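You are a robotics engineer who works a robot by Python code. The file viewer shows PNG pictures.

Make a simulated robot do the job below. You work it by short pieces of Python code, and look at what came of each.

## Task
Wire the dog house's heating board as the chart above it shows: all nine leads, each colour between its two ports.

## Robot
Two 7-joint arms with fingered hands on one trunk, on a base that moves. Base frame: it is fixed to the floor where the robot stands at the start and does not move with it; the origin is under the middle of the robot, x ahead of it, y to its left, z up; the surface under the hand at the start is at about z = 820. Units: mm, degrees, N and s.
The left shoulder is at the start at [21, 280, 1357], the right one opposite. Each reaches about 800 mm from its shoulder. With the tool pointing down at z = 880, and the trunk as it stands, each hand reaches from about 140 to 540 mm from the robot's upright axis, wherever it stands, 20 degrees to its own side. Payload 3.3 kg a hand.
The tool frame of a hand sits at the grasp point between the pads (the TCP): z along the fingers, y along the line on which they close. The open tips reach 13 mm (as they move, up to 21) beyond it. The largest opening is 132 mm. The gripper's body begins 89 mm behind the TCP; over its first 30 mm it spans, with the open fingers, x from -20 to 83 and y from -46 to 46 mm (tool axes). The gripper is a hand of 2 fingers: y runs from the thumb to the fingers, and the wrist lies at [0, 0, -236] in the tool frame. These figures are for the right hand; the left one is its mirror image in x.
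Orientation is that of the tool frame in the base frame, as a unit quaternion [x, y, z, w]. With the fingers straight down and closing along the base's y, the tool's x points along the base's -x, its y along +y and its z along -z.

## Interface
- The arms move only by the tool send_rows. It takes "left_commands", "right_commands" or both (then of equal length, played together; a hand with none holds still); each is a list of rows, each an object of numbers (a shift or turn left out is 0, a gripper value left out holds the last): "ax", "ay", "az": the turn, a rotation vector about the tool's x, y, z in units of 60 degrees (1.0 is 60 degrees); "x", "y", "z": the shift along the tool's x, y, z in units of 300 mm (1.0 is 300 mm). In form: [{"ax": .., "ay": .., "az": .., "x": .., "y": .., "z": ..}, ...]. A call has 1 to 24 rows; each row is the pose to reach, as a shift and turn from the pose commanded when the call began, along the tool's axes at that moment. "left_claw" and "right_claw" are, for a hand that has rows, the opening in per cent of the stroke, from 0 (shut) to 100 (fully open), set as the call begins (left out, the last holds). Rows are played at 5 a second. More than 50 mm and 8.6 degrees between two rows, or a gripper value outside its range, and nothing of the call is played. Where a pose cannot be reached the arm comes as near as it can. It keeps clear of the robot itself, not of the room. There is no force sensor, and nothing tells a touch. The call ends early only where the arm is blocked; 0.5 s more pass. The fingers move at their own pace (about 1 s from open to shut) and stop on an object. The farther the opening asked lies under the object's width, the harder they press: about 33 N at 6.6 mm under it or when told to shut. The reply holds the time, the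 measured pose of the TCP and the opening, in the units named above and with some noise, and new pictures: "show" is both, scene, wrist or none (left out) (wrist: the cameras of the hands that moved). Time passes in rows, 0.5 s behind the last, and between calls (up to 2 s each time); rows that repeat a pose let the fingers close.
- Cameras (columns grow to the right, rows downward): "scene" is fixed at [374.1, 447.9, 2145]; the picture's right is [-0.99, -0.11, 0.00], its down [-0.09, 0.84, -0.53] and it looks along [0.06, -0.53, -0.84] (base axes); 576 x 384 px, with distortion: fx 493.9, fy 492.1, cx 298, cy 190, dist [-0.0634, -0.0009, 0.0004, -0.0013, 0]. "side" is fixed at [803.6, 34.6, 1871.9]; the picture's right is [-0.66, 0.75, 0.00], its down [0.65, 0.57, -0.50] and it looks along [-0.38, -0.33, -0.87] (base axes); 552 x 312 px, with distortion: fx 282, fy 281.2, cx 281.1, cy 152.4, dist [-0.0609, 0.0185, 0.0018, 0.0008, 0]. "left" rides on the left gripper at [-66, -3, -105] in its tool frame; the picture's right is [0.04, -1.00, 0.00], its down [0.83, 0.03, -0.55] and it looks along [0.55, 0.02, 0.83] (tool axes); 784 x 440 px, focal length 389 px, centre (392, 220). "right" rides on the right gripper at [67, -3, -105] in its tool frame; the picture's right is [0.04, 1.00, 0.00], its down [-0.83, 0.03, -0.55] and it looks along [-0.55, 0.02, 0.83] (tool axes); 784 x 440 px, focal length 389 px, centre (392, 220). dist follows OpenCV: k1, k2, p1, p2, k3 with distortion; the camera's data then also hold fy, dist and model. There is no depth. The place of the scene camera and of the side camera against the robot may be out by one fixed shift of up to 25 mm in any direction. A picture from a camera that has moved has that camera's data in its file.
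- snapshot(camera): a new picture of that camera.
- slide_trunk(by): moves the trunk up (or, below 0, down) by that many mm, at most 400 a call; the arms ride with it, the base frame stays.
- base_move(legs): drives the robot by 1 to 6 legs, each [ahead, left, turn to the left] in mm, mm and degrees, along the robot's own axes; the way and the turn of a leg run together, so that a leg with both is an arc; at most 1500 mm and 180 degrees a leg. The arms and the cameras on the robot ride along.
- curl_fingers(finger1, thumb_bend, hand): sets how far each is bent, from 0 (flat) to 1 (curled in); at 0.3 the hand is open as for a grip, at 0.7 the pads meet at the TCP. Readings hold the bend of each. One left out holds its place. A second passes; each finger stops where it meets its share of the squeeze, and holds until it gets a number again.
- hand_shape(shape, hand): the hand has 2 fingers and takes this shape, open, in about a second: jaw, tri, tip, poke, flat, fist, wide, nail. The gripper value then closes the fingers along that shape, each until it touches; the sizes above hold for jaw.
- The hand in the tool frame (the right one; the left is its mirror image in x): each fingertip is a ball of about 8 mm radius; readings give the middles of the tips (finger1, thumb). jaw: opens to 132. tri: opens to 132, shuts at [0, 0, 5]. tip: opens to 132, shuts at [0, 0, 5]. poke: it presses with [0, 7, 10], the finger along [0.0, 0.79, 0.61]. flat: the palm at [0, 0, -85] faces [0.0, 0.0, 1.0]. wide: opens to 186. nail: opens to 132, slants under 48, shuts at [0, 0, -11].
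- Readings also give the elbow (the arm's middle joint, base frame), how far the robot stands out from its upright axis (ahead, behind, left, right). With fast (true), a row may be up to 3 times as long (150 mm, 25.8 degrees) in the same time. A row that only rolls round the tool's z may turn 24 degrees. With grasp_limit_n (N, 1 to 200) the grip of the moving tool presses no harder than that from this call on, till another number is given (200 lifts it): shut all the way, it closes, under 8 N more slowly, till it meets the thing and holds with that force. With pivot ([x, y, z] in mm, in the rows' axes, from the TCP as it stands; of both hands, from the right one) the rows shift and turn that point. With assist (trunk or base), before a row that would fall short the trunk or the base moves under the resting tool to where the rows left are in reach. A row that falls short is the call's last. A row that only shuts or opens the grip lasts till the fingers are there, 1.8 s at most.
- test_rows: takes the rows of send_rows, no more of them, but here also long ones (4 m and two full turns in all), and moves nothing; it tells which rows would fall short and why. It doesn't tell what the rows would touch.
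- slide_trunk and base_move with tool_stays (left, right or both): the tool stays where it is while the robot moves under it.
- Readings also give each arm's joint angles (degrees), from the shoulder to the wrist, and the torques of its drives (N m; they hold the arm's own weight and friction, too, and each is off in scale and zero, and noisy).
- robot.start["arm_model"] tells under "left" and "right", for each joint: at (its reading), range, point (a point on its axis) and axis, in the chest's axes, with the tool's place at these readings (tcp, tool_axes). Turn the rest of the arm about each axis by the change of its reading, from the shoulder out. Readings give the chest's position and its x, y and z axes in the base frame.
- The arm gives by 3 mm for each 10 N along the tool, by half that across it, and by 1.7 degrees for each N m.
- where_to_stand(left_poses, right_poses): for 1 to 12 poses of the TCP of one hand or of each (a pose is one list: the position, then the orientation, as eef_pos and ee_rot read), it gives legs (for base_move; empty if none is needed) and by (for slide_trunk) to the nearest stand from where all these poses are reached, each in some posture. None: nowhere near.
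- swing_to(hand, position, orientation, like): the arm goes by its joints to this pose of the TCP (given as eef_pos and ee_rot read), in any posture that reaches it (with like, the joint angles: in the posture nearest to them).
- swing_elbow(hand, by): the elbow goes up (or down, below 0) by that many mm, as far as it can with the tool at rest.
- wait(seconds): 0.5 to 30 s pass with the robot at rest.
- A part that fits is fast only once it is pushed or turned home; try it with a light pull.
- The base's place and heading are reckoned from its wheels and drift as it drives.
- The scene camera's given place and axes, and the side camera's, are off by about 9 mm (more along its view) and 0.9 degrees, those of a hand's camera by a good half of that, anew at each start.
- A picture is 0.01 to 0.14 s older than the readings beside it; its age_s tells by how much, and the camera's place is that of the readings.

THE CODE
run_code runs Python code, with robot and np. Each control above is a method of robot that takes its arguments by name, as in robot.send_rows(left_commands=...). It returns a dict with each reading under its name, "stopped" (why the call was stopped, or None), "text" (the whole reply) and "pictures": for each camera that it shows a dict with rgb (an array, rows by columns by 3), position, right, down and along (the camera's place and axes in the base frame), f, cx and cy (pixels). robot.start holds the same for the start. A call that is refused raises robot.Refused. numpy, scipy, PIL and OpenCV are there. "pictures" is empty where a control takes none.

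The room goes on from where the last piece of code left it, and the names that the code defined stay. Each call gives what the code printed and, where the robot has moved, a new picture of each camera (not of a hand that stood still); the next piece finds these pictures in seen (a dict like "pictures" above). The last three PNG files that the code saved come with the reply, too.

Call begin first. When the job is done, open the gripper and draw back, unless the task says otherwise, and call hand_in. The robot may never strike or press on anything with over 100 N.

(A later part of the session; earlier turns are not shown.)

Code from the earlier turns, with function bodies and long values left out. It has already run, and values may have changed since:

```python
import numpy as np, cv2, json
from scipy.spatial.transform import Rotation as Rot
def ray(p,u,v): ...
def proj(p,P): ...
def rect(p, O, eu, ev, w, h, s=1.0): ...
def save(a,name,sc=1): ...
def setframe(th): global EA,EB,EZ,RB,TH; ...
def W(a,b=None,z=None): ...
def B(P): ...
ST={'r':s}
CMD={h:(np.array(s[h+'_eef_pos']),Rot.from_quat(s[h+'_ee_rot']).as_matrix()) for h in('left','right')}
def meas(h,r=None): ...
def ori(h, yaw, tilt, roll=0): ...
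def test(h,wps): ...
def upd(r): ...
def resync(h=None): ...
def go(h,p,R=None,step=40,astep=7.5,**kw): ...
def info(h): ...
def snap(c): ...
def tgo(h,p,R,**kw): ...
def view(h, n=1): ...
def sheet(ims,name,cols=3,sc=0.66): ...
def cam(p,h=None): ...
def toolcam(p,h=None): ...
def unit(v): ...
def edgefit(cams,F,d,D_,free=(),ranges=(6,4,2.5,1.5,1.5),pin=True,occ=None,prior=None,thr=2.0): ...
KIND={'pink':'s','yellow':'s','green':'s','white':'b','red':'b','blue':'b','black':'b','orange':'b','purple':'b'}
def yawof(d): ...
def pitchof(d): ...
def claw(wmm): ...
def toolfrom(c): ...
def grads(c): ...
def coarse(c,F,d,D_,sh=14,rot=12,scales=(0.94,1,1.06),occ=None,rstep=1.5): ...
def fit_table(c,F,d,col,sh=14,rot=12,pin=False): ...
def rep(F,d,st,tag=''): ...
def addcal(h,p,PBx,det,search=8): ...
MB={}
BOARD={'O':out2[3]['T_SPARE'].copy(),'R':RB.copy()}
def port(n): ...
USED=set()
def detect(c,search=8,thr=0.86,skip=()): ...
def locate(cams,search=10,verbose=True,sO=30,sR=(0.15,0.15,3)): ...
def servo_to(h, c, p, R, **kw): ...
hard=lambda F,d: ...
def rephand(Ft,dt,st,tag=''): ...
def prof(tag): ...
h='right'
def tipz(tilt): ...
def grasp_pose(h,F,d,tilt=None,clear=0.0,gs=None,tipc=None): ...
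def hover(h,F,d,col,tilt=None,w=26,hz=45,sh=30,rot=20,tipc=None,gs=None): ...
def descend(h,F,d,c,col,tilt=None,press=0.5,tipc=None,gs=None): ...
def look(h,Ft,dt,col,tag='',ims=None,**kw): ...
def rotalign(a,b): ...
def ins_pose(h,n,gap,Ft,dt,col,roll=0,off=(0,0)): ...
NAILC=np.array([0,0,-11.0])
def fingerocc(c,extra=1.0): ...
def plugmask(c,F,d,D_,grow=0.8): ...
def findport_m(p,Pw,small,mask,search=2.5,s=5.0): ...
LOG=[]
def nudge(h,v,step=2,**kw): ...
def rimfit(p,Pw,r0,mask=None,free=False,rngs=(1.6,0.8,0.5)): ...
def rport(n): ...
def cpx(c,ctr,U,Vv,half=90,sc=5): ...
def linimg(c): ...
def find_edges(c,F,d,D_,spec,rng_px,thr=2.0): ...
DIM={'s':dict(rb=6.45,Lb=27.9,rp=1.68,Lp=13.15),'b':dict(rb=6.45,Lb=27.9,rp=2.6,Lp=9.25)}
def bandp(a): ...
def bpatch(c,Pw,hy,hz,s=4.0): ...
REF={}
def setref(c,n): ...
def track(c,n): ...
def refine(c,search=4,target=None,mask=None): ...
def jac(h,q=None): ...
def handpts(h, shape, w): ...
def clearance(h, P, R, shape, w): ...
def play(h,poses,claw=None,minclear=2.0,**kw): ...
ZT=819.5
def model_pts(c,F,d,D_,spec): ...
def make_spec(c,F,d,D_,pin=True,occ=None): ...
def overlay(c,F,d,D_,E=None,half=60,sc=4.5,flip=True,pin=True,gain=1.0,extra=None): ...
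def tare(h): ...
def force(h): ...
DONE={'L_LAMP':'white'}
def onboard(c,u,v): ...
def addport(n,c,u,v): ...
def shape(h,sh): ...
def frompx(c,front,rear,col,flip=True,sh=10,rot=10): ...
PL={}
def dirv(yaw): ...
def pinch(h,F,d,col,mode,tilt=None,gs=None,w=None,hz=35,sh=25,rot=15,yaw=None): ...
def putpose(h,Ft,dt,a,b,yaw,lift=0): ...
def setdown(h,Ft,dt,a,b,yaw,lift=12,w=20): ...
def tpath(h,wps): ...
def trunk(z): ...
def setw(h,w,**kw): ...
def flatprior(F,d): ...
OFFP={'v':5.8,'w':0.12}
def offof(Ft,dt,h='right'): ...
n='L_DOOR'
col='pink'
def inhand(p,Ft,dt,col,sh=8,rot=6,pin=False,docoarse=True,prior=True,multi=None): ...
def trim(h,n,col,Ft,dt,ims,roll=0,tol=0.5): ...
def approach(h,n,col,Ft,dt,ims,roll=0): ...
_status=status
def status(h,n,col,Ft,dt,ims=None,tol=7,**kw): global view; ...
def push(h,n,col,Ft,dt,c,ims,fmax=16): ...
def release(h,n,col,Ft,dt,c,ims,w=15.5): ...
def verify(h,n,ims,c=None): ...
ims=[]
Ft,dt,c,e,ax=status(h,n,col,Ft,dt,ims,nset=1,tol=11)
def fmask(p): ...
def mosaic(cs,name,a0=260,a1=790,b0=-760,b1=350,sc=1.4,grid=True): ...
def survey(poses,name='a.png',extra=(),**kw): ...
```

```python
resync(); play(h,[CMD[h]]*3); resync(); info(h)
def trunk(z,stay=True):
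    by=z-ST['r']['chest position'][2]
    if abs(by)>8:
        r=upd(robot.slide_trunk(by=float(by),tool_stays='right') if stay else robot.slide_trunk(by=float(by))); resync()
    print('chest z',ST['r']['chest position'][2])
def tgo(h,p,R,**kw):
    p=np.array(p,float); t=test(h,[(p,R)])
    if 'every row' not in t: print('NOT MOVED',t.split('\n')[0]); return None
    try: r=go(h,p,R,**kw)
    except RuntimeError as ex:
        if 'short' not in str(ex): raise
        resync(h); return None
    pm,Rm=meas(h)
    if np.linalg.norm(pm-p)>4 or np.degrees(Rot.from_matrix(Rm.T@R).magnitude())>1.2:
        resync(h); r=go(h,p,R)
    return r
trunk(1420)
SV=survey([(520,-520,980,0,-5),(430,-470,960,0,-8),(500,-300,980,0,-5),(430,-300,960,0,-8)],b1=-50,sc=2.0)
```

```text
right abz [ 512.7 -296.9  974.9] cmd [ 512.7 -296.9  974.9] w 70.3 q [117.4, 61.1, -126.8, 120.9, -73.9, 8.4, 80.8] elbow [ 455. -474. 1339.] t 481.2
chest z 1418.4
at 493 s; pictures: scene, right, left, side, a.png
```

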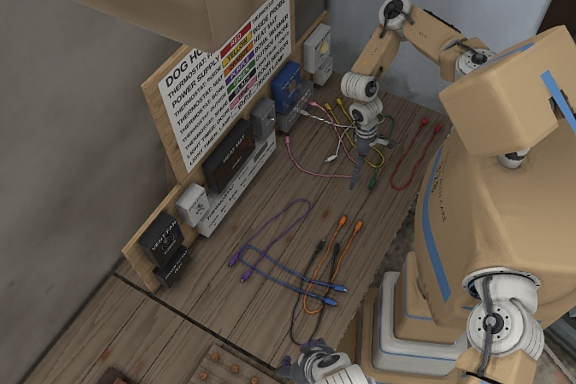

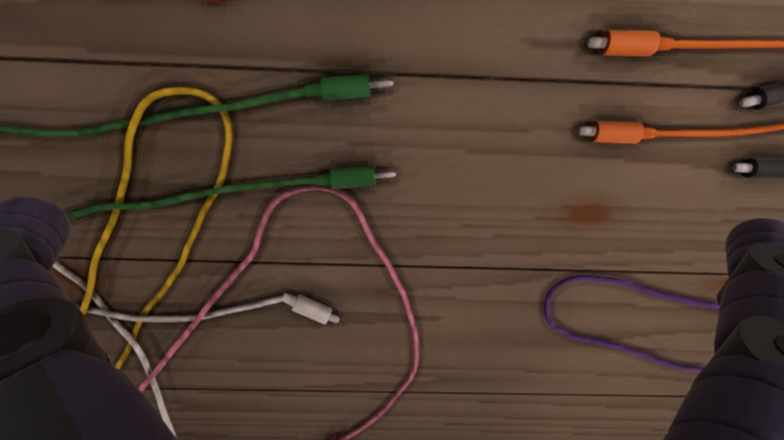

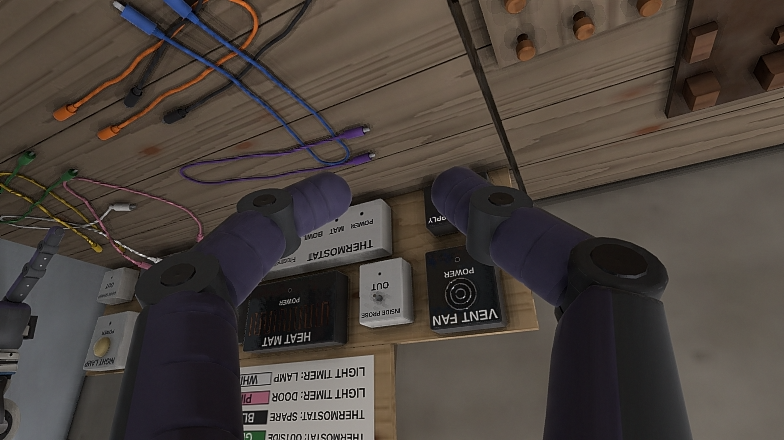

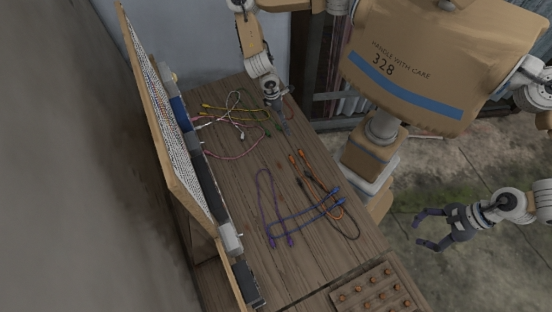

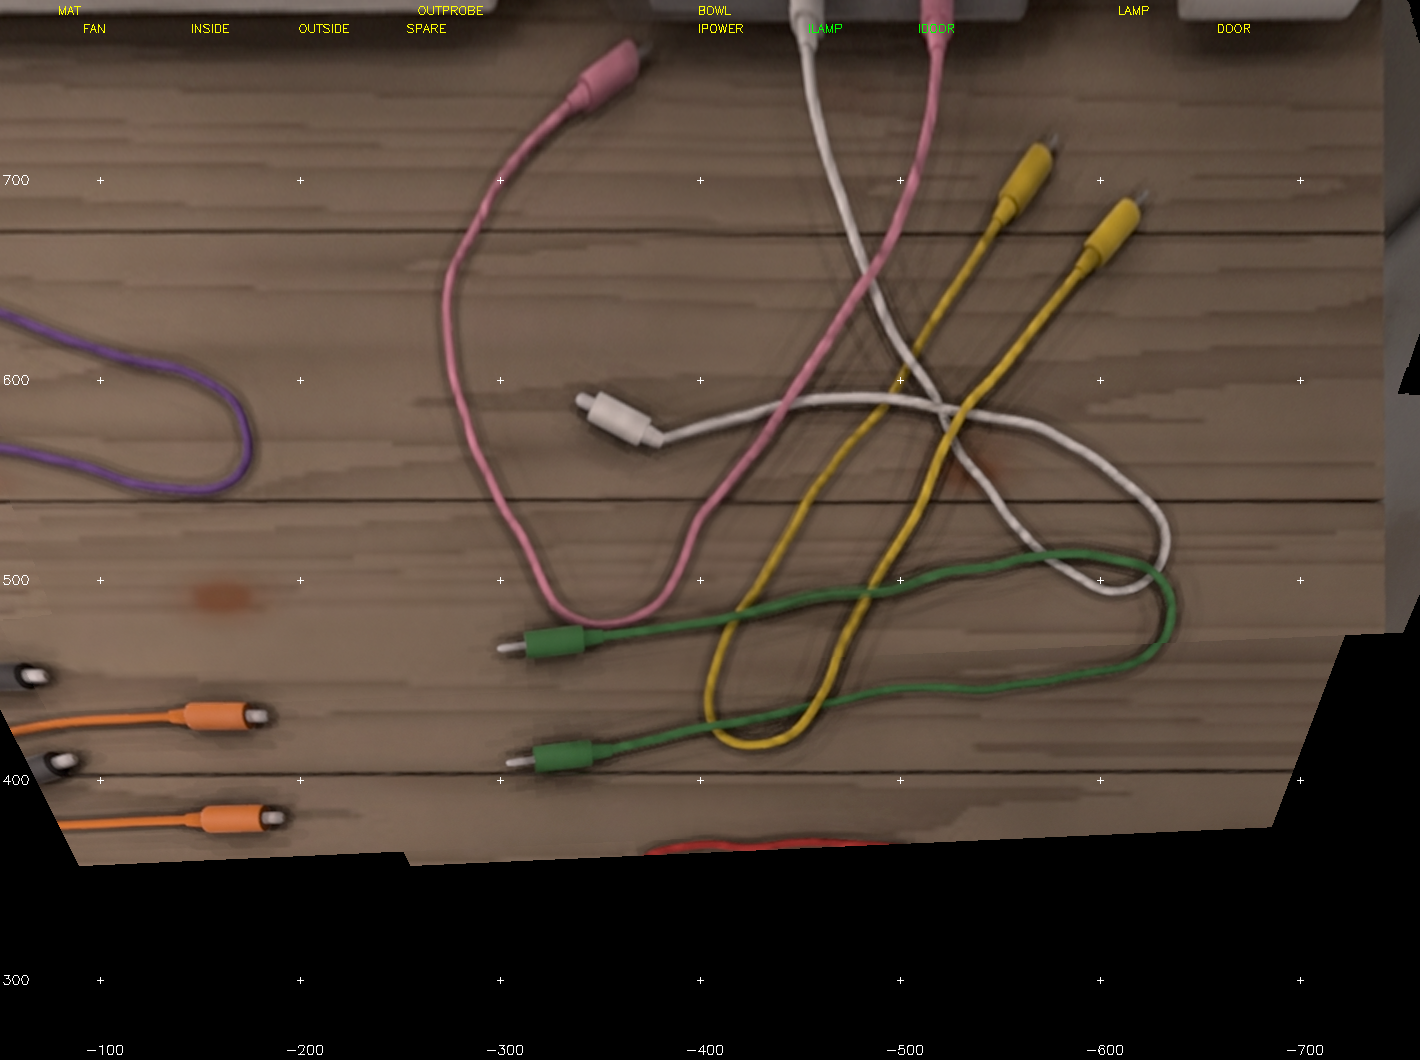

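```python
PL['Y2']=fit_table(SV[0],W(683,-613,826),dirv(-40),'yellow',10,8)[:2]; F,d=PL['Y2']; print(B(F),yawof(d))
G,R=grasp_pose(h,F,d,28,0,gs=21.5,tipc=NAILC)
pre=[(W(560,-540,930),ori(h,-30,22)),(G+EZ*40,R),(G,R),(G+EZ*100,R)]
for tail in ([(520,-500,1060,10,28),(450,-380,1130,50,28),(450,-200,1130,70,28),(450,0,1130,70,28),(450,120,1130,70,28)],[(520,-500,1060,10,35),(480,-380,1100,50,40),(480,-200,1100,70,45),(480,0,1100,80,50),(460,150,1100,85,50)]):
    print(tpath(h,pre+[(W(a,b,z),ori(h,y,t)) for a,b,z,y,t in tail]))
```

```text
[ 679.82059148 -612.46915248  825.86367594] -40.164371303331606
right hand would fall short: row 3, 7, 8, 9 (row 3: joint 3 at its end (1 is at the shoulder); short by 20.0 mm and 0.0 degrees; another posture of the arm reaches the last pose; with assist the robot looks for a place from which the rows are in reach)
right hand would fall short: row 3 (row 3: joint 3 at its end (1 is at the shoulder); short by 20.0 mm and 0.0 degrees; another posture of the arm reaches the last pose; with assist the robot looks for a place from which the rows are in reach)
at 493 s; pictures: scene, side
```

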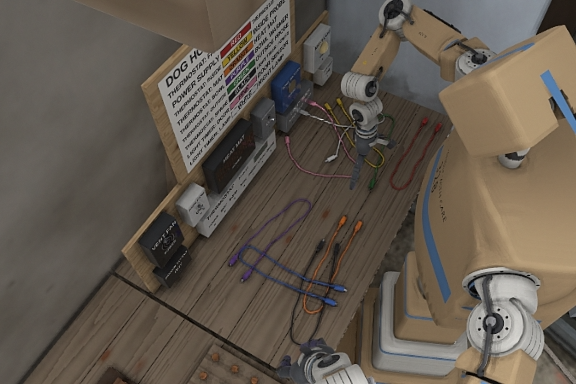

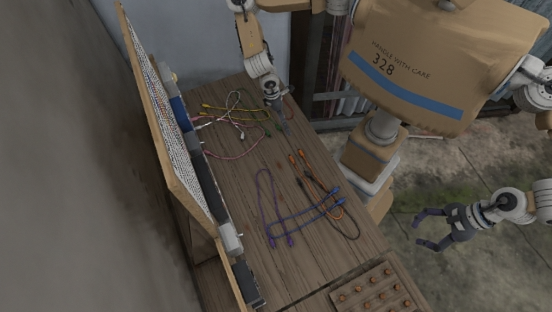

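```python
info('left')
wps=[(W(170,380,1030),ori('left',0,25)),(W(80,350,850),ori('left',20,15)),(W(50,330,780),ori('left',23,10))]
print(tpath('left',wps))
for p_,R_ in wps: tgo('left',p_,R_)
info('left')
tgo(h,W(560,-540,930),ori(h,-30,22)); shape(h,'nail'); setw(h,20); trunk(1330)
print(tpath(h,pre[1:])); 
F,d=PL['Y2']; Ft,dt,ims=pinch(h,F,d,'yellow','nail',w=20)
sheet(ims,'a.png',3,1)
```

```text
left abz [ 312.6  328.6 1126.6] cmd [ 311.7  328.6 1125.8] w 26.0 q [51.2, 67.9, -48.5, 132.0, -72.7, -12.4, 6.9] elbow [   3.  495. 1356.] t 493.0
every row is in reach
left abz [ 52.1 330.4 779.4] cmd [ 50. 330. 780.] w 26.0 q [0.7, 57.4, -81.2, 94.4, 2.8, -36.5, -6.4] elbow [ -84.  419. 1242.] t 498.3
chest z 1329.6
every row is in reach
hover F [ 681.6 -611.4  825.7] yaw -40.5 pitch 0.7 n 100 inl 87 med 0.14
near F [ 682.  -612.1  825.8] yaw -40.3 pitch -0.2 n 97 inl 85 med 0.10
down: along -0.7 side 0.5 up 4.5 z 830.6 lag -0.5 F [-2.  2.  2.]
held (w0 10.1) Ft [-18.15  -0.88   3.99] tilt 27.3 side -1.1 gs 23.0 off [2.2 0.4 4.4] n 71 inl 49 med 0.19 w 7.0
at 518 s; pictures: scene, right, left, side, a.png
```

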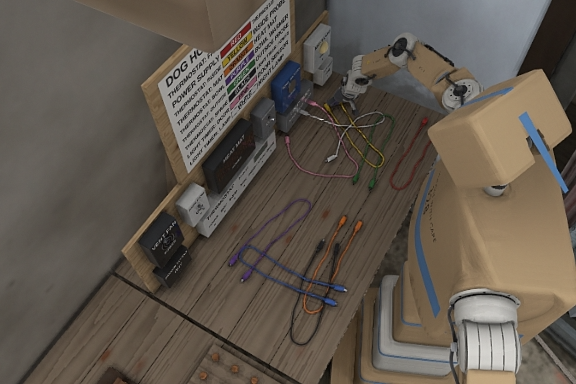

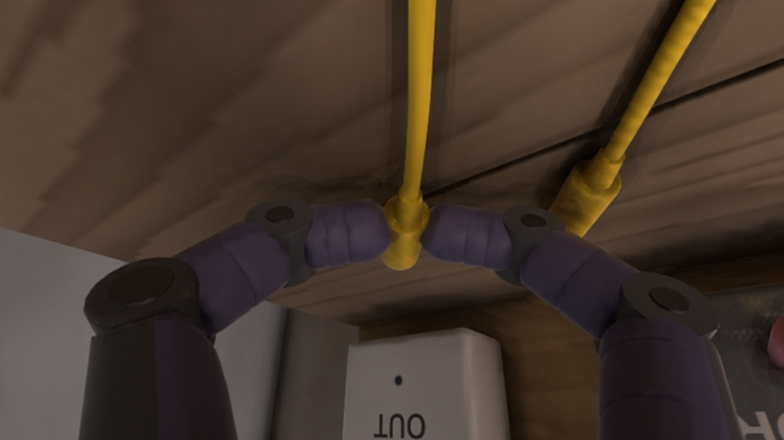

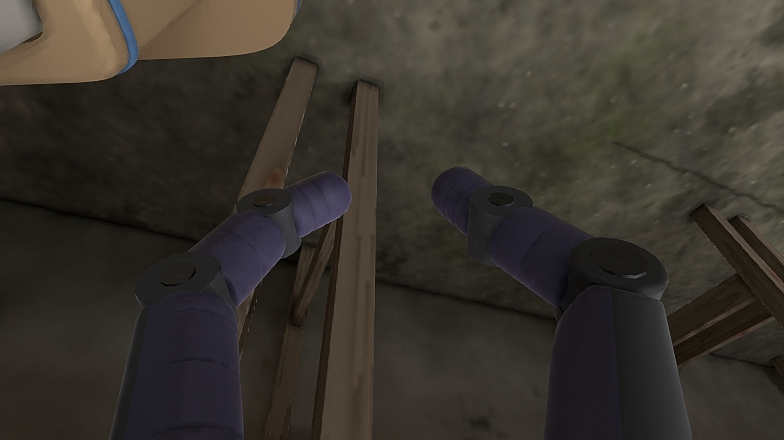

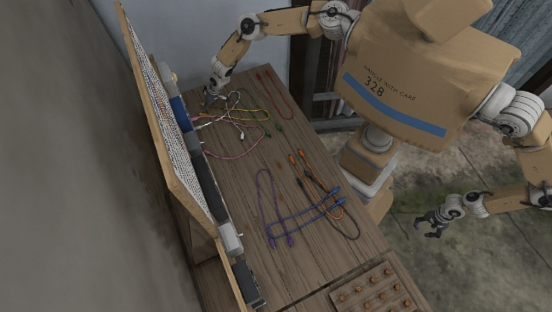

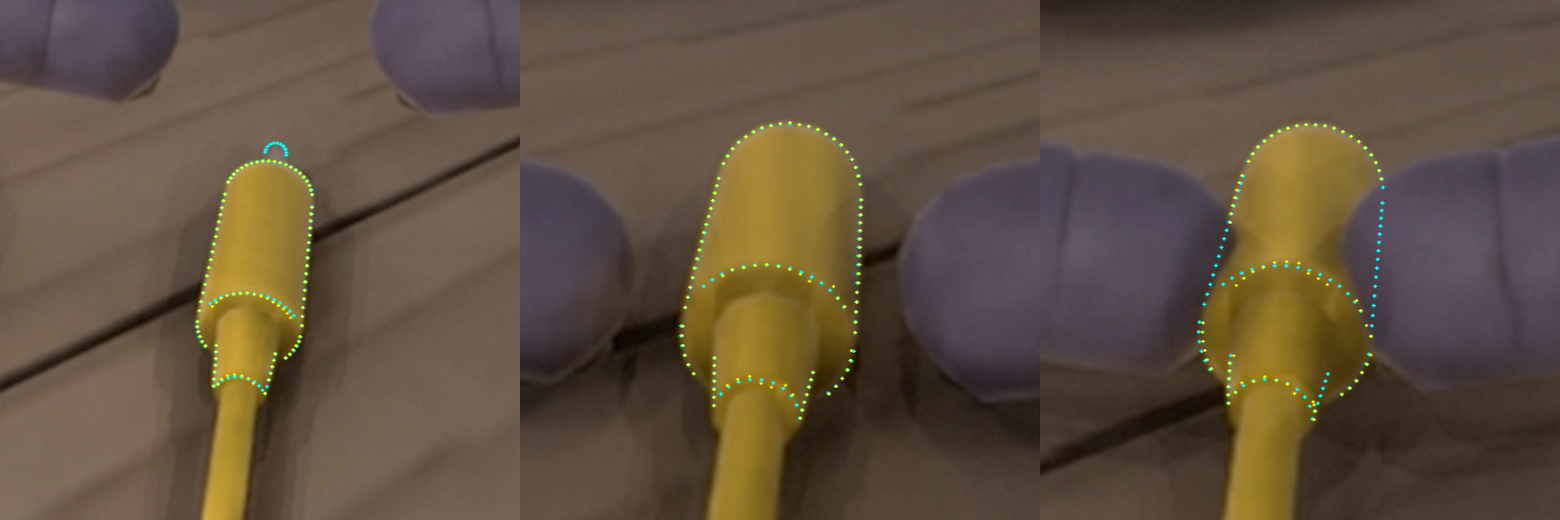

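```python
def over(name='a.png'):
    sc=snap('scene')['rgb'][60:330,160:470]; sd=snap('side')['rgb'][40:290,150:400]
    a=cv2.resize(sc,None,fx=2.8,fy=2.8,interpolation=cv2.INTER_CUBIC); b=cv2.resize(sd,(a.shape[0],a.shape[0]),interpolation=cv2.INTER_CUBIC)
    x=np.hstack([a,b]); x=np.clip(255*(x/255.)**0.8,0,255).astype(np.uint8); save(x,name)
go(h,CMD[h][0]+W(-25,20,90),step=15); trunk(1420)
for a,b,z,y,t in [(540,-510,1040,10,35),(480,-400,1100,50,42)]: tgo(h,W(a,b,z),ori(h,y,t),step=18,astep=5)
over('a.png')
tgo(h,W(480,-230,1110),ori(h,70,48),step=15,astep=5); info(h)
over('b.png')
```

```text
chest z 1417.9
right abz [ 479.3 -230.  1108.4] cmd [ 480. -230. 1110.] w 5.9 q [58.9, 99.7, -99.5, 135.3, -11.3, -2.3, -29.8] elbow [ 315. -584. 1427.] t 530.7
at 531 s; pictures: scene, right, left, side, a.png, b.png
```

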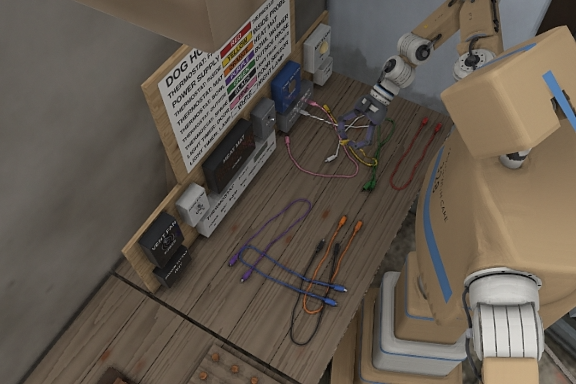

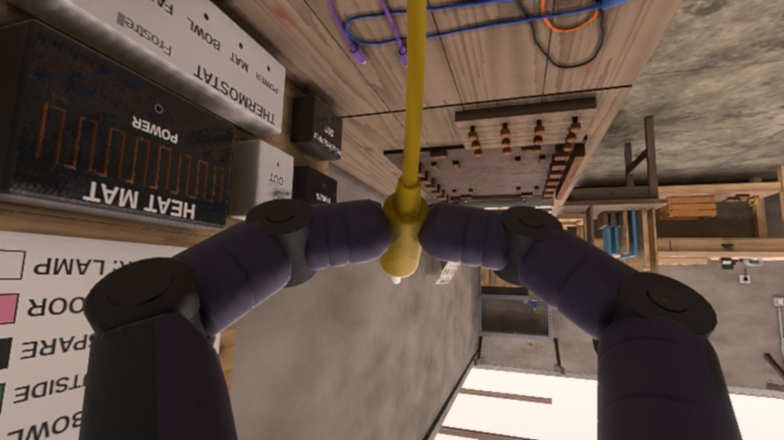

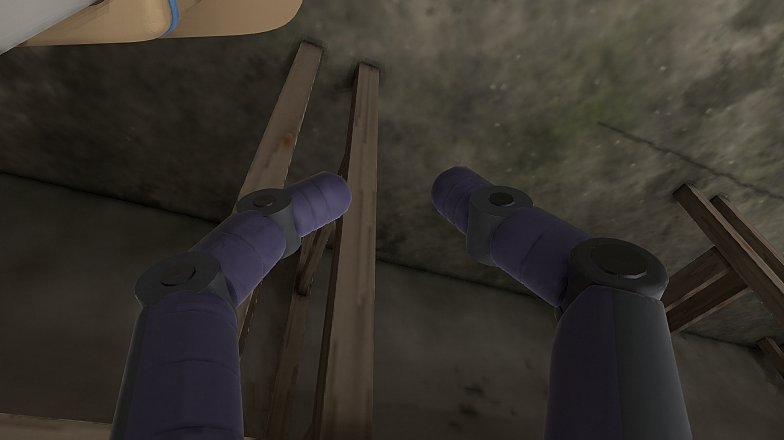

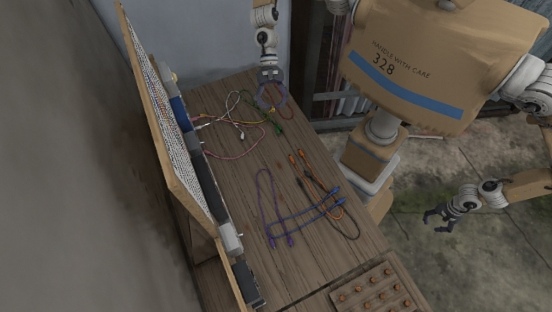

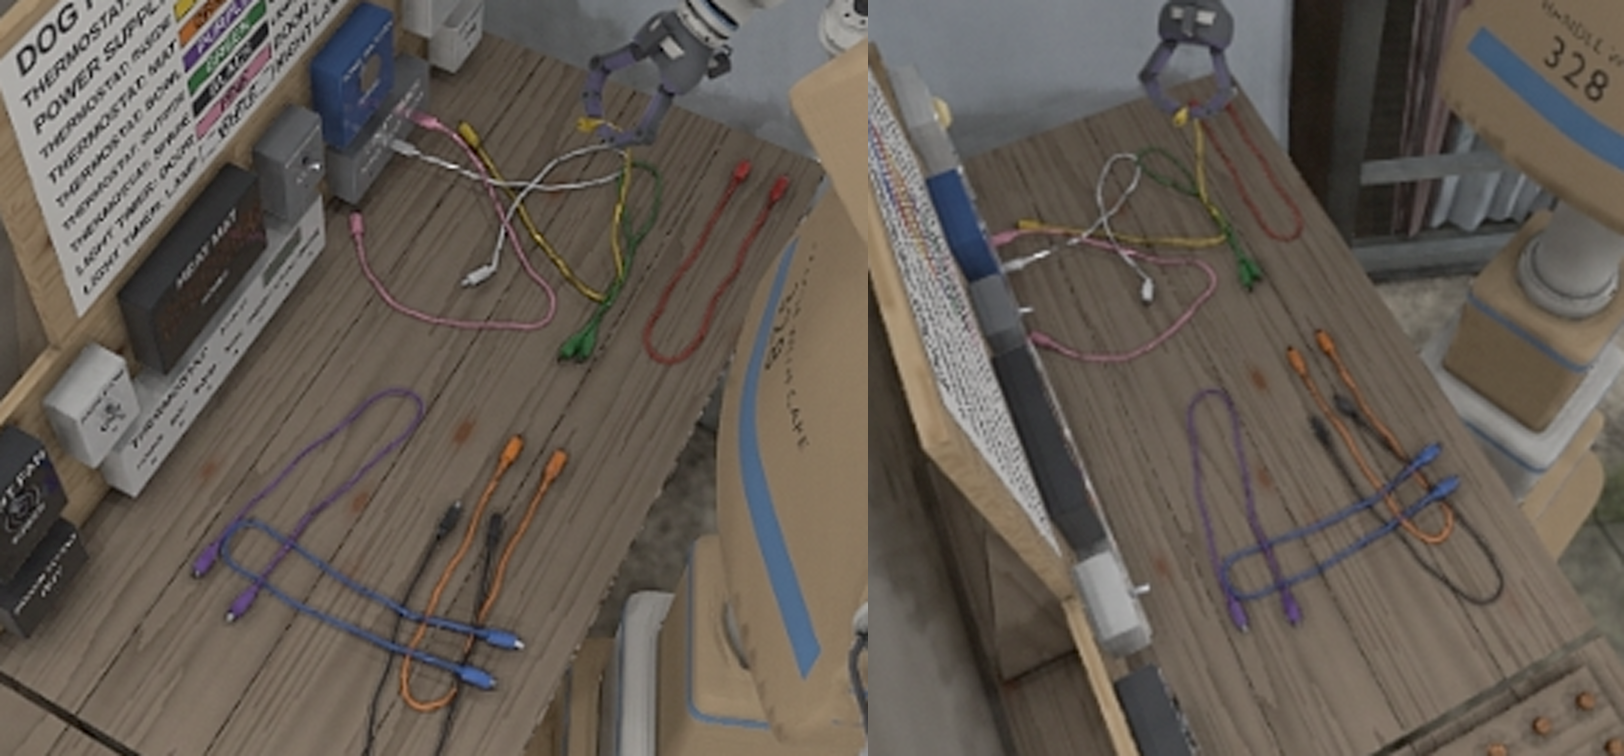

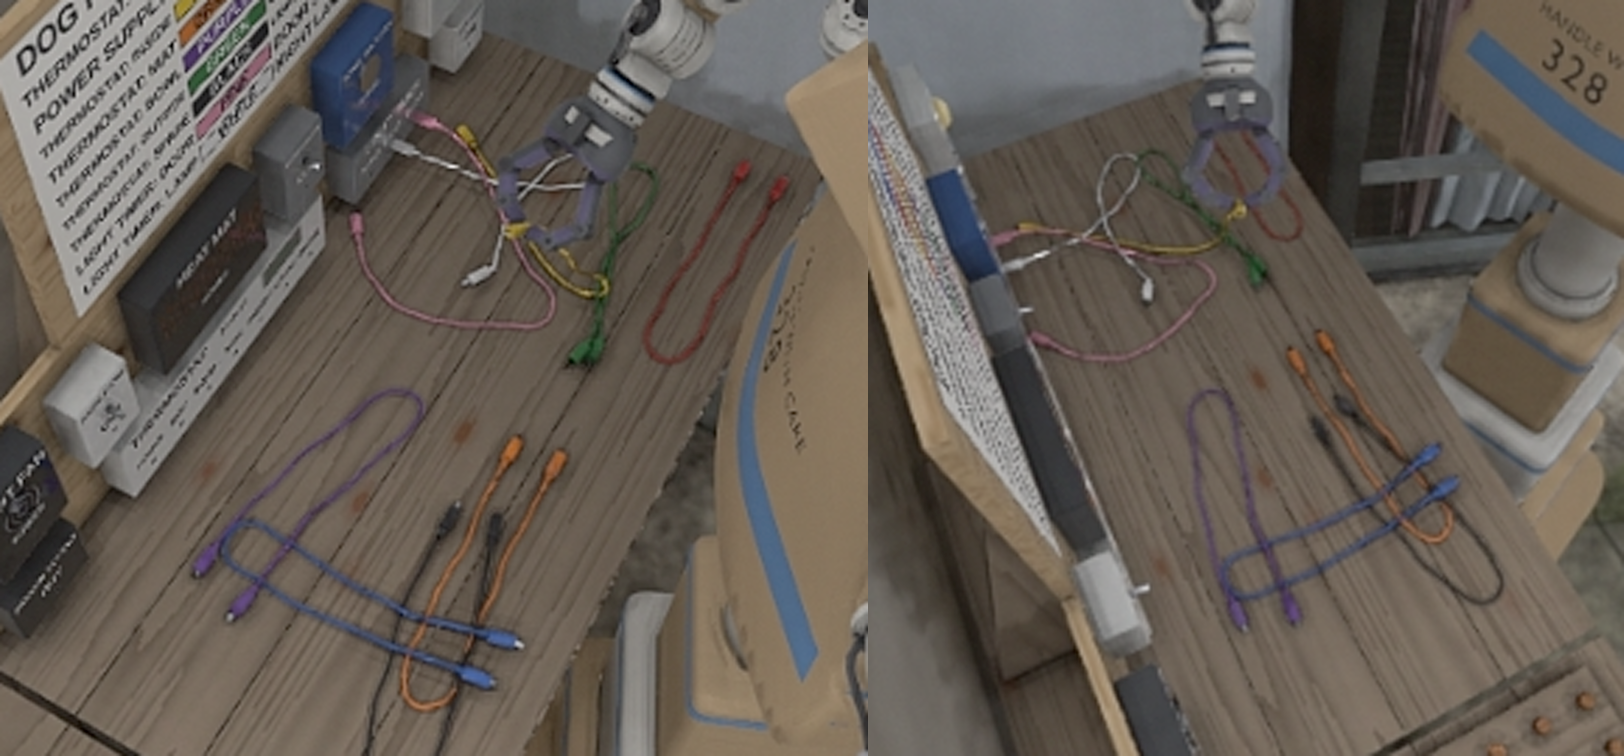

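```python
tgo(h,W(480,-80,1110),ori(h,78,50),step=12,astep=5); over('a.png')
tgo(h,W(470,60,1110),ori(h,82,52),step=12,astep=5); info(h); over('b.png')
```

```text
right abz [ 468.3   60.5 1109.2] cmd [ 470.   60. 1110.] w 6.0 q [67.7, 40.6, -93.9, 119.4, -24.1, -28.8, -8.9] elbow [ 487. -377. 1330.] t 537.1
at 537 s; pictures: scene, right, side, a.png, b.png
```

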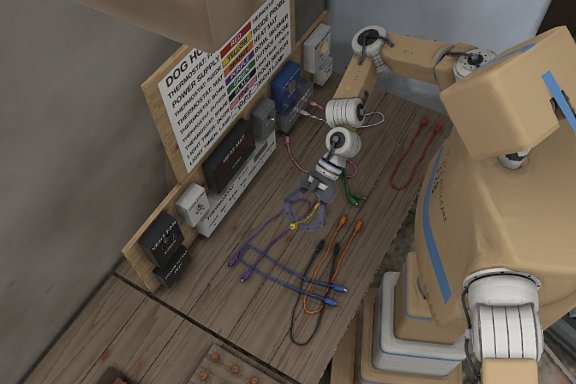

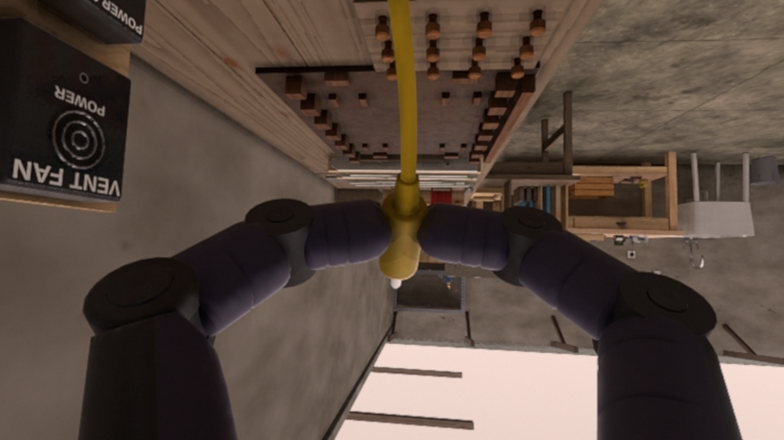

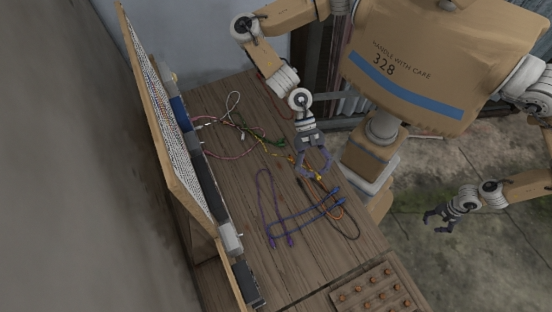

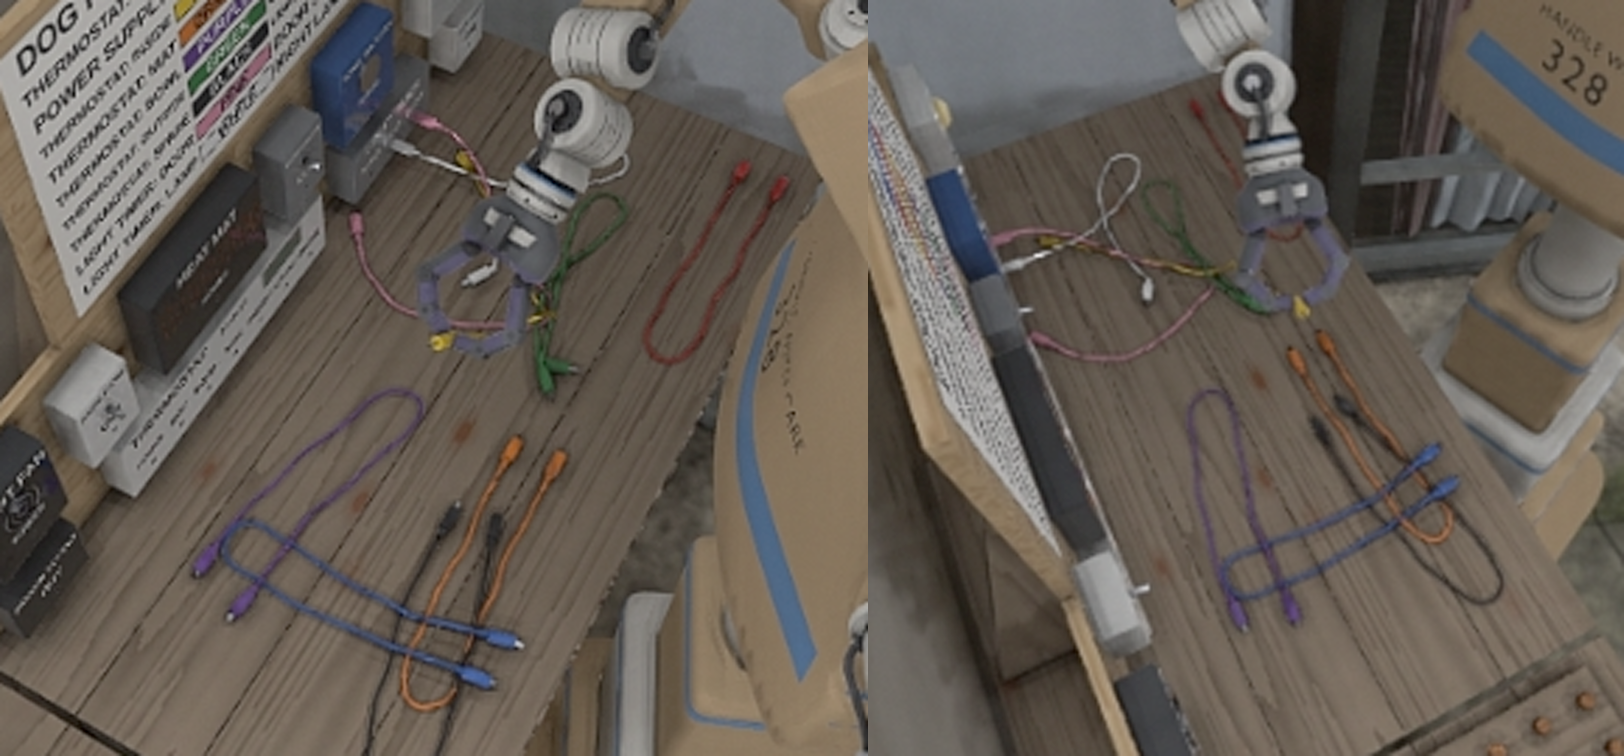

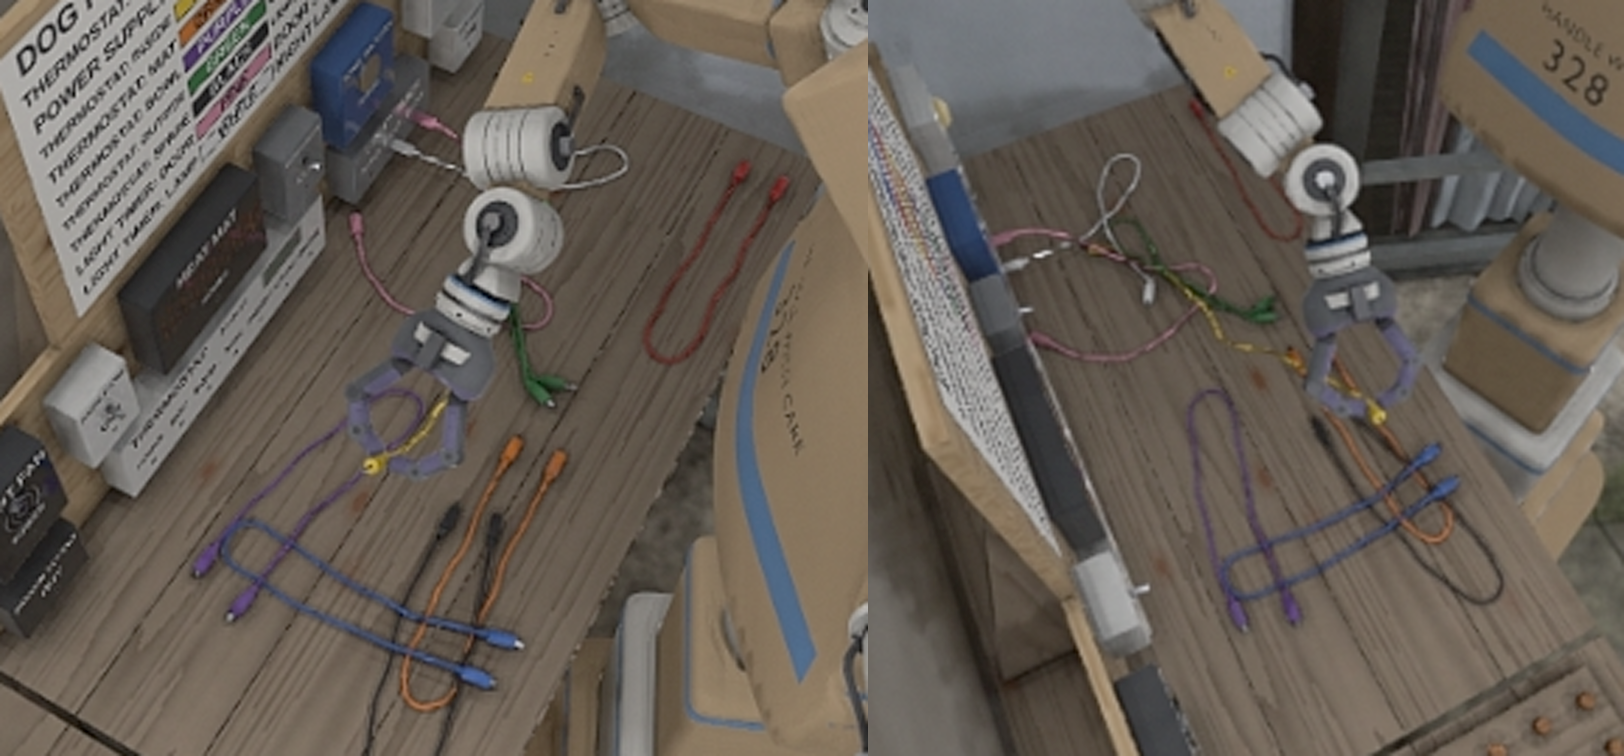

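```python
import inspect
over('ov.png')
```

```text
ray (p, u, v)
onz (p, u, v, z=820)
proj (p, P)
tri (obs)
rect (p, O, eu, ev, w, h, s=1.0)
save (a, name, sc=1)
topmap (p, name, x0=-200, x1=900, y0=-1100, y1=400, z=820, sc=0.8)
setframe (th)
W (a, b=None, z=None)
B (P)
meas (h, r=None)
ori (h, yaw, tilt, roll=0)
mkrow (p0, R0, p, R)
interp (p0, R0, p1, R1, step=40, astep=7.5)
test (h, wps)
fk (h, qd, allp=False)
chest (r=None)
upd (r)
resync (h=None)
play (h, poses, claw=None, minclear=2.0, **kw)
go (h, p, R=None, step=40, astep=7.5, **kw)
info (h)
snap (c)
up (p, name, sc=2, crop=None)
tgo (h, p, R, **kw)
fu (U, Vv, sc=2)
least_squares (fun, x0, jac='2-point', bounds=(-inf, inf), method='trf', ftol=1e-08, xtol=1e-08, gtol=1e-08, x_scale=None, loss='linear', f_scale=1.0, diff_step=None, tr_solver=None, tr_options=None, jac_sparsity=None, max_nfev=None, verbose=0, args=(), kwargs=None, callback=None, workers=None)
fkf (h)
ik (h, P, R, q0, it=60, center=0.0, mar=2)
margin (q)
iks (h, Pw, Rw, c=None, Rc=None, n=14)
show_iks (h, p, R)
campose (p)
stand (a, b, psi, z)
ikw (h, Pw, Rw, q0, c=None, Rc=None, center=0.5, it=40)
drive (a, b, psi=None, **kw)
view (h, n=1)
sheet (ims, name, cols=3, sc=0.66)
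patch (p, Pw, half=10, s=5.0)
gray (a)
findport (p, Pw, small, search=8, s=5.0)
nominal_mount (h)
pinhole (Xc, f=388.6, cx=391.5, cy=219.5)
bundle (views, det, src='cam', sp=None, sr=None, fitf=False, T0=None, R0=None, verbose=True)
mkcam (rgb, P, R)
cam (p, h=None)
camintool (h)
toolcam (p, h=None)
crop (p, uv, half=60, sc=5, flip=True)
map_coordinates (input, coordinates, output=None, order=3, mode='constant', cval=0.0, prefilter=True)
gaussian_filter1d (input, sigma, axis=-1, order=0, output=None, mode='reflect', cval=0.0, truncate=4.0, *, radius=None)
unit (v)
basis (c, F, d)
model_pts (c, F, d, D_, spec)
hit_cyl (o, X, F, d, r, x0, x1)
make_spec (c, F, d, D_, pin=True, occ=None)
linimg (c)
find_edges (c, F, d, D_, spec, rng_px, thr=2.0)
edgefit (cams, F, d, D_, free=(), ranges=(6, 4, 2.5, 1.5, 1.5), pin=True, occ=None, prior=None, thr=2.0)
overlay (c, F, d, D_, E=None, half=60, sc=4.5, flip=True, pin=True, gain=1.0, extra=None)
px2 (c, u, v, z=827)
yawof (d)
pitchof (d)
grasp_pose (h, F, d, tilt=None, clear=0.0, gs=None, tipc=None)
claw (wmm)
flatprior (F, d)
toolfrom (c)
fingerocc (c, extra=1.0)
grads (c)
coarse (c, F, d, D_, sh=14, rot=12, scales=(0.94, 1, 1.06), occ=None, rstep=1.5)
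fit_table (c, F, d, col, sh=14, rot=12, pin=False)
rep (F, d, st, tag='')
addcal (h, p, PBx, det, search=8)
port (n)
detect (c, search=8, thr=0.86, skip=())
locate (cams, search=10, verbose=True, sO=30, sR=(0.15, 0.15, 3))
refine (c, search=4, target=None, mask=None)
servo_to (h, c, p, R, **kw)
hard (F, d)
inhand (p, Ft, dt, col, sh=8, rot=6, pin=False, docoarse=True, prior=True, multi=None)
rephand (Ft, dt, st, tag='')
prof (tag)
tipz (tilt)
hover (h, F, d, col, tilt=None, w=26, hz=45, sh=30, rot=20, tipc=None, gs=None)
descend (h, F, d, c, col, tilt=None, press=0.5, tipc=None, gs=None)
look (h, Ft, dt, col, tag='', ims=None, **kw)
rotalign (a, b)
ins_pose (h, n, gap, Ft, dt, col, roll=0, off=(0, 0))
status (h, n, col, Ft, dt, ims=None, tol=7, **kw)
plugmask (c, F, d, D_, grow=0.8)
findport_m (p, Pw, small, mask, search=2.5, s=5.0)
nudge (h, v, step=2, **kw)
rimfit (p, Pw, r0, mask=None, free=False, rngs=(1.6, 0.8, 0.5))
rport (n)
cpx (c, ctr, U, Vv, half=90, sc=5)
bandp (a)
bpatch (c, Pw, hy, hz, s=4.0)
setref (c, n)
track (c, n)
jac (h, q=None)
handpts (h, shape, w)
clearance (h, P, R, shape, w)
_play (h, poses, claw=None, show=None, tol=7, **kw)
tare (h)
force (h)
onboard (c, u, v)
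addport (n, c, u, v)
shape (h, sh)
frompx (c, front, rear, col, flip=True, sh=10, rot=10)
dirv (yaw)
putpose (h, Ft, dt, a, b, yaw, lift=0)
setdown (h, Ft, dt, a, b, yaw, lift=12, w=20)
tpath (h, wps)
trunk (z, stay=True)
setw (h, w, **kw)
offof (Ft, dt, h='right')
approach (h, n, col, Ft, dt, ims, roll=0)
trim (h, n, col, Ft, dt, ims, roll=0, tol=0.5)
push (h, n, col, Ft, dt, c, ims, fmax=16)
_status (h, n, col, Ft, dt, ims=None, refit=True, tag='', nset=2, **kw)
release (h, n, col, Ft, dt, c, ims, w=15.5)
verify (h, n, ims, c=None)
fmask (p)
mosaic (cs, name, a0=260, a1=790, b0=-760, b1=350, sc=1.4, grid=True)
survey (poses, name='a.png', extra=(), **kw)
over (name='a.png')
at 537 s; pictures: ov.png
```

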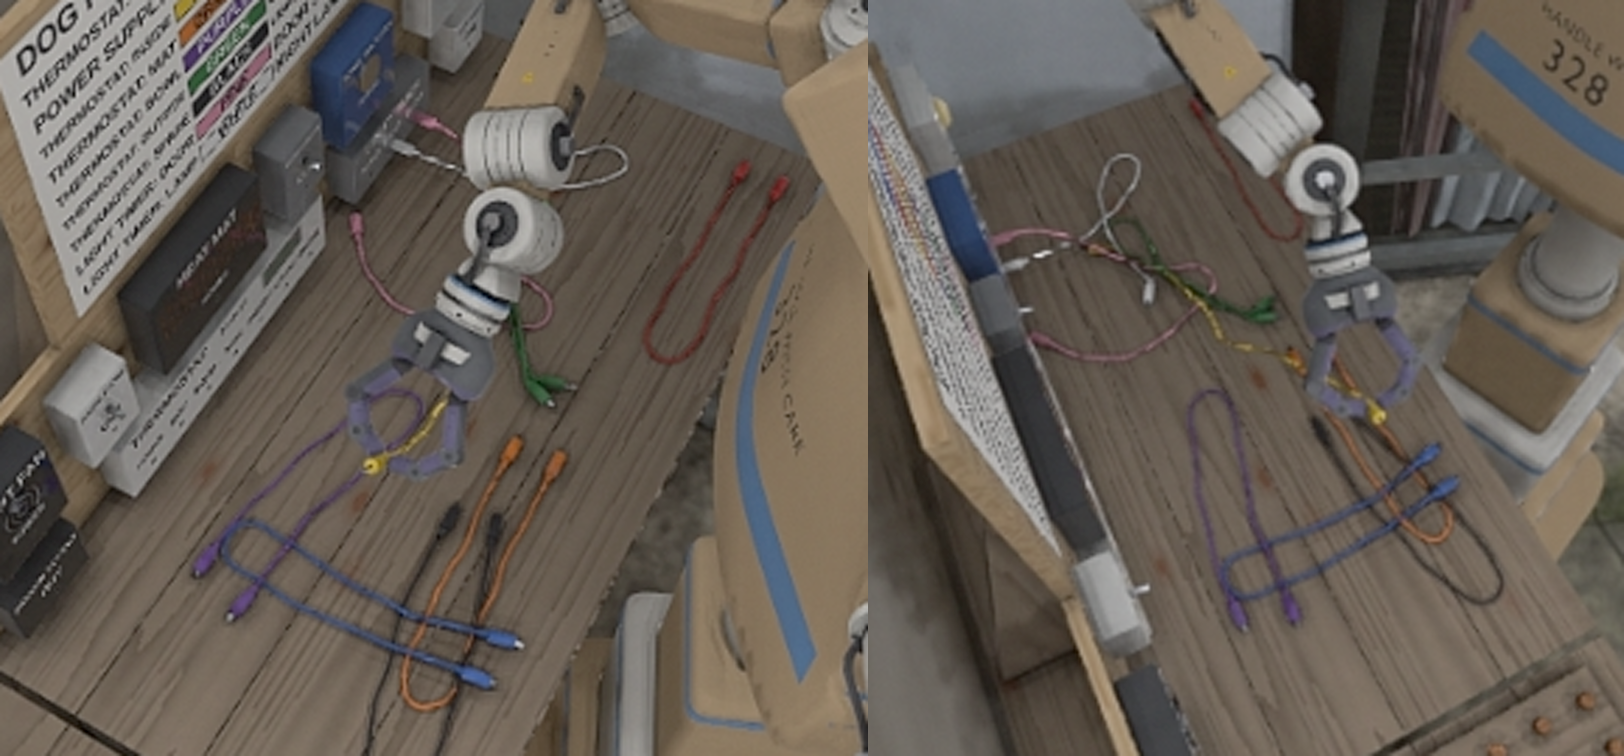

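```python
info('right'); print(ST['r']['text'])
```

```text
right abz [ 468.3   60.5 1109.2] cmd [ 470.   60. 1110.] w 6.0 q [67.7, 40.6, -93.9, 119.4, -24.1, -28.8, -8.9] elbow [ 487. -377. 1330.] t 537.1
clock: 537.1
left_eef_pos: [179.5, 282.7, 778.3]
left_ee_rot: [0.996, -0.001, 0.088, -0.001]
left_width: 26.0
left_shape: jaw
left_bend: [0.62, 0.62]
left_fingertips: [[0.3, 20.8, 4.9], [0.3, -21.4, 5.3]]
left_joint angles: [-17.2, 52.8, -53.9, 94.3, -3.0, -36.8, -19.1]
left_joint torques: [0.08, 5.58, 0.82, 1.78, 0.09, 0.05, -0.05]
left_elbow: [39.7, 409.0, 1231.6]
right_eef_pos: [454.7, -127.3, 1109.2]
right_ee_rot: [-0.444, 0.784, 0.213, 0.378]
right_width: 6.0
right_shape: nail
right_bend: [0.73, 0.58]
right_fingertips: [[0.0, 10.4, -11.3], [-1.1, -13.4, -10.4]]
right_joint angles: [67.7, 40.6, -93.9, 119.4, -24.1, -28.8, -8.9]
right_joint torques: [10.84, 1.18, 6.09, 2.01, 1.3, 0.21, 0.01]
right_elbow: [301.1, -537.8, 1329.9]
right joints allow a turn about the tool's z of: [190.0, -170.0]
trunk travel left (down, up): [-701.0, 60.0]
robot x, y, heading: [55.9, -90.2, 0.1]
stands out: [438.0, 311.0, 573.0, 508.0]
chest position: [63.6, -88.3, 1419.4]
chest axes: [[1.0, -0.0002, -0.0025], [0.0002, 1.0, -0.0007], [0.0025, 0.0007, 1.0]]
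at 537 s; pictures: none, as the robot has not moved
```

```python
def zside(name='b.png',box=(190,80,310,170),sc=10,n=3):
    a=np.mean([snap('side')['rgb'].astype(float) for _ in range(n)],0)[box[1]:box[3],box[0]:box[2]]
    x=cv2.resize(a,None,fx=sc,fy=sc,interpolation=cv2.INTER_CUBIC); x=np.clip(255*(np.clip(x,0,255)/255.)**0.75,0,255).astype(np.uint8); save(x,name)
zside()
h='right'; ims=[]
Ft,dt,p=look(h,Ft,dt,'yellow','now',ims); sheet(ims,'a.png',3,1)
```

```text
now Ft [-19.96  -1.14   0.15] tilt 13.4 side -0.3 gs 22.0 off [1.4 0.5 6. ] n 75 inl 54 med 0.25 w 6.0
at 537 s; pictures: scene, side, b.png, a.png
```

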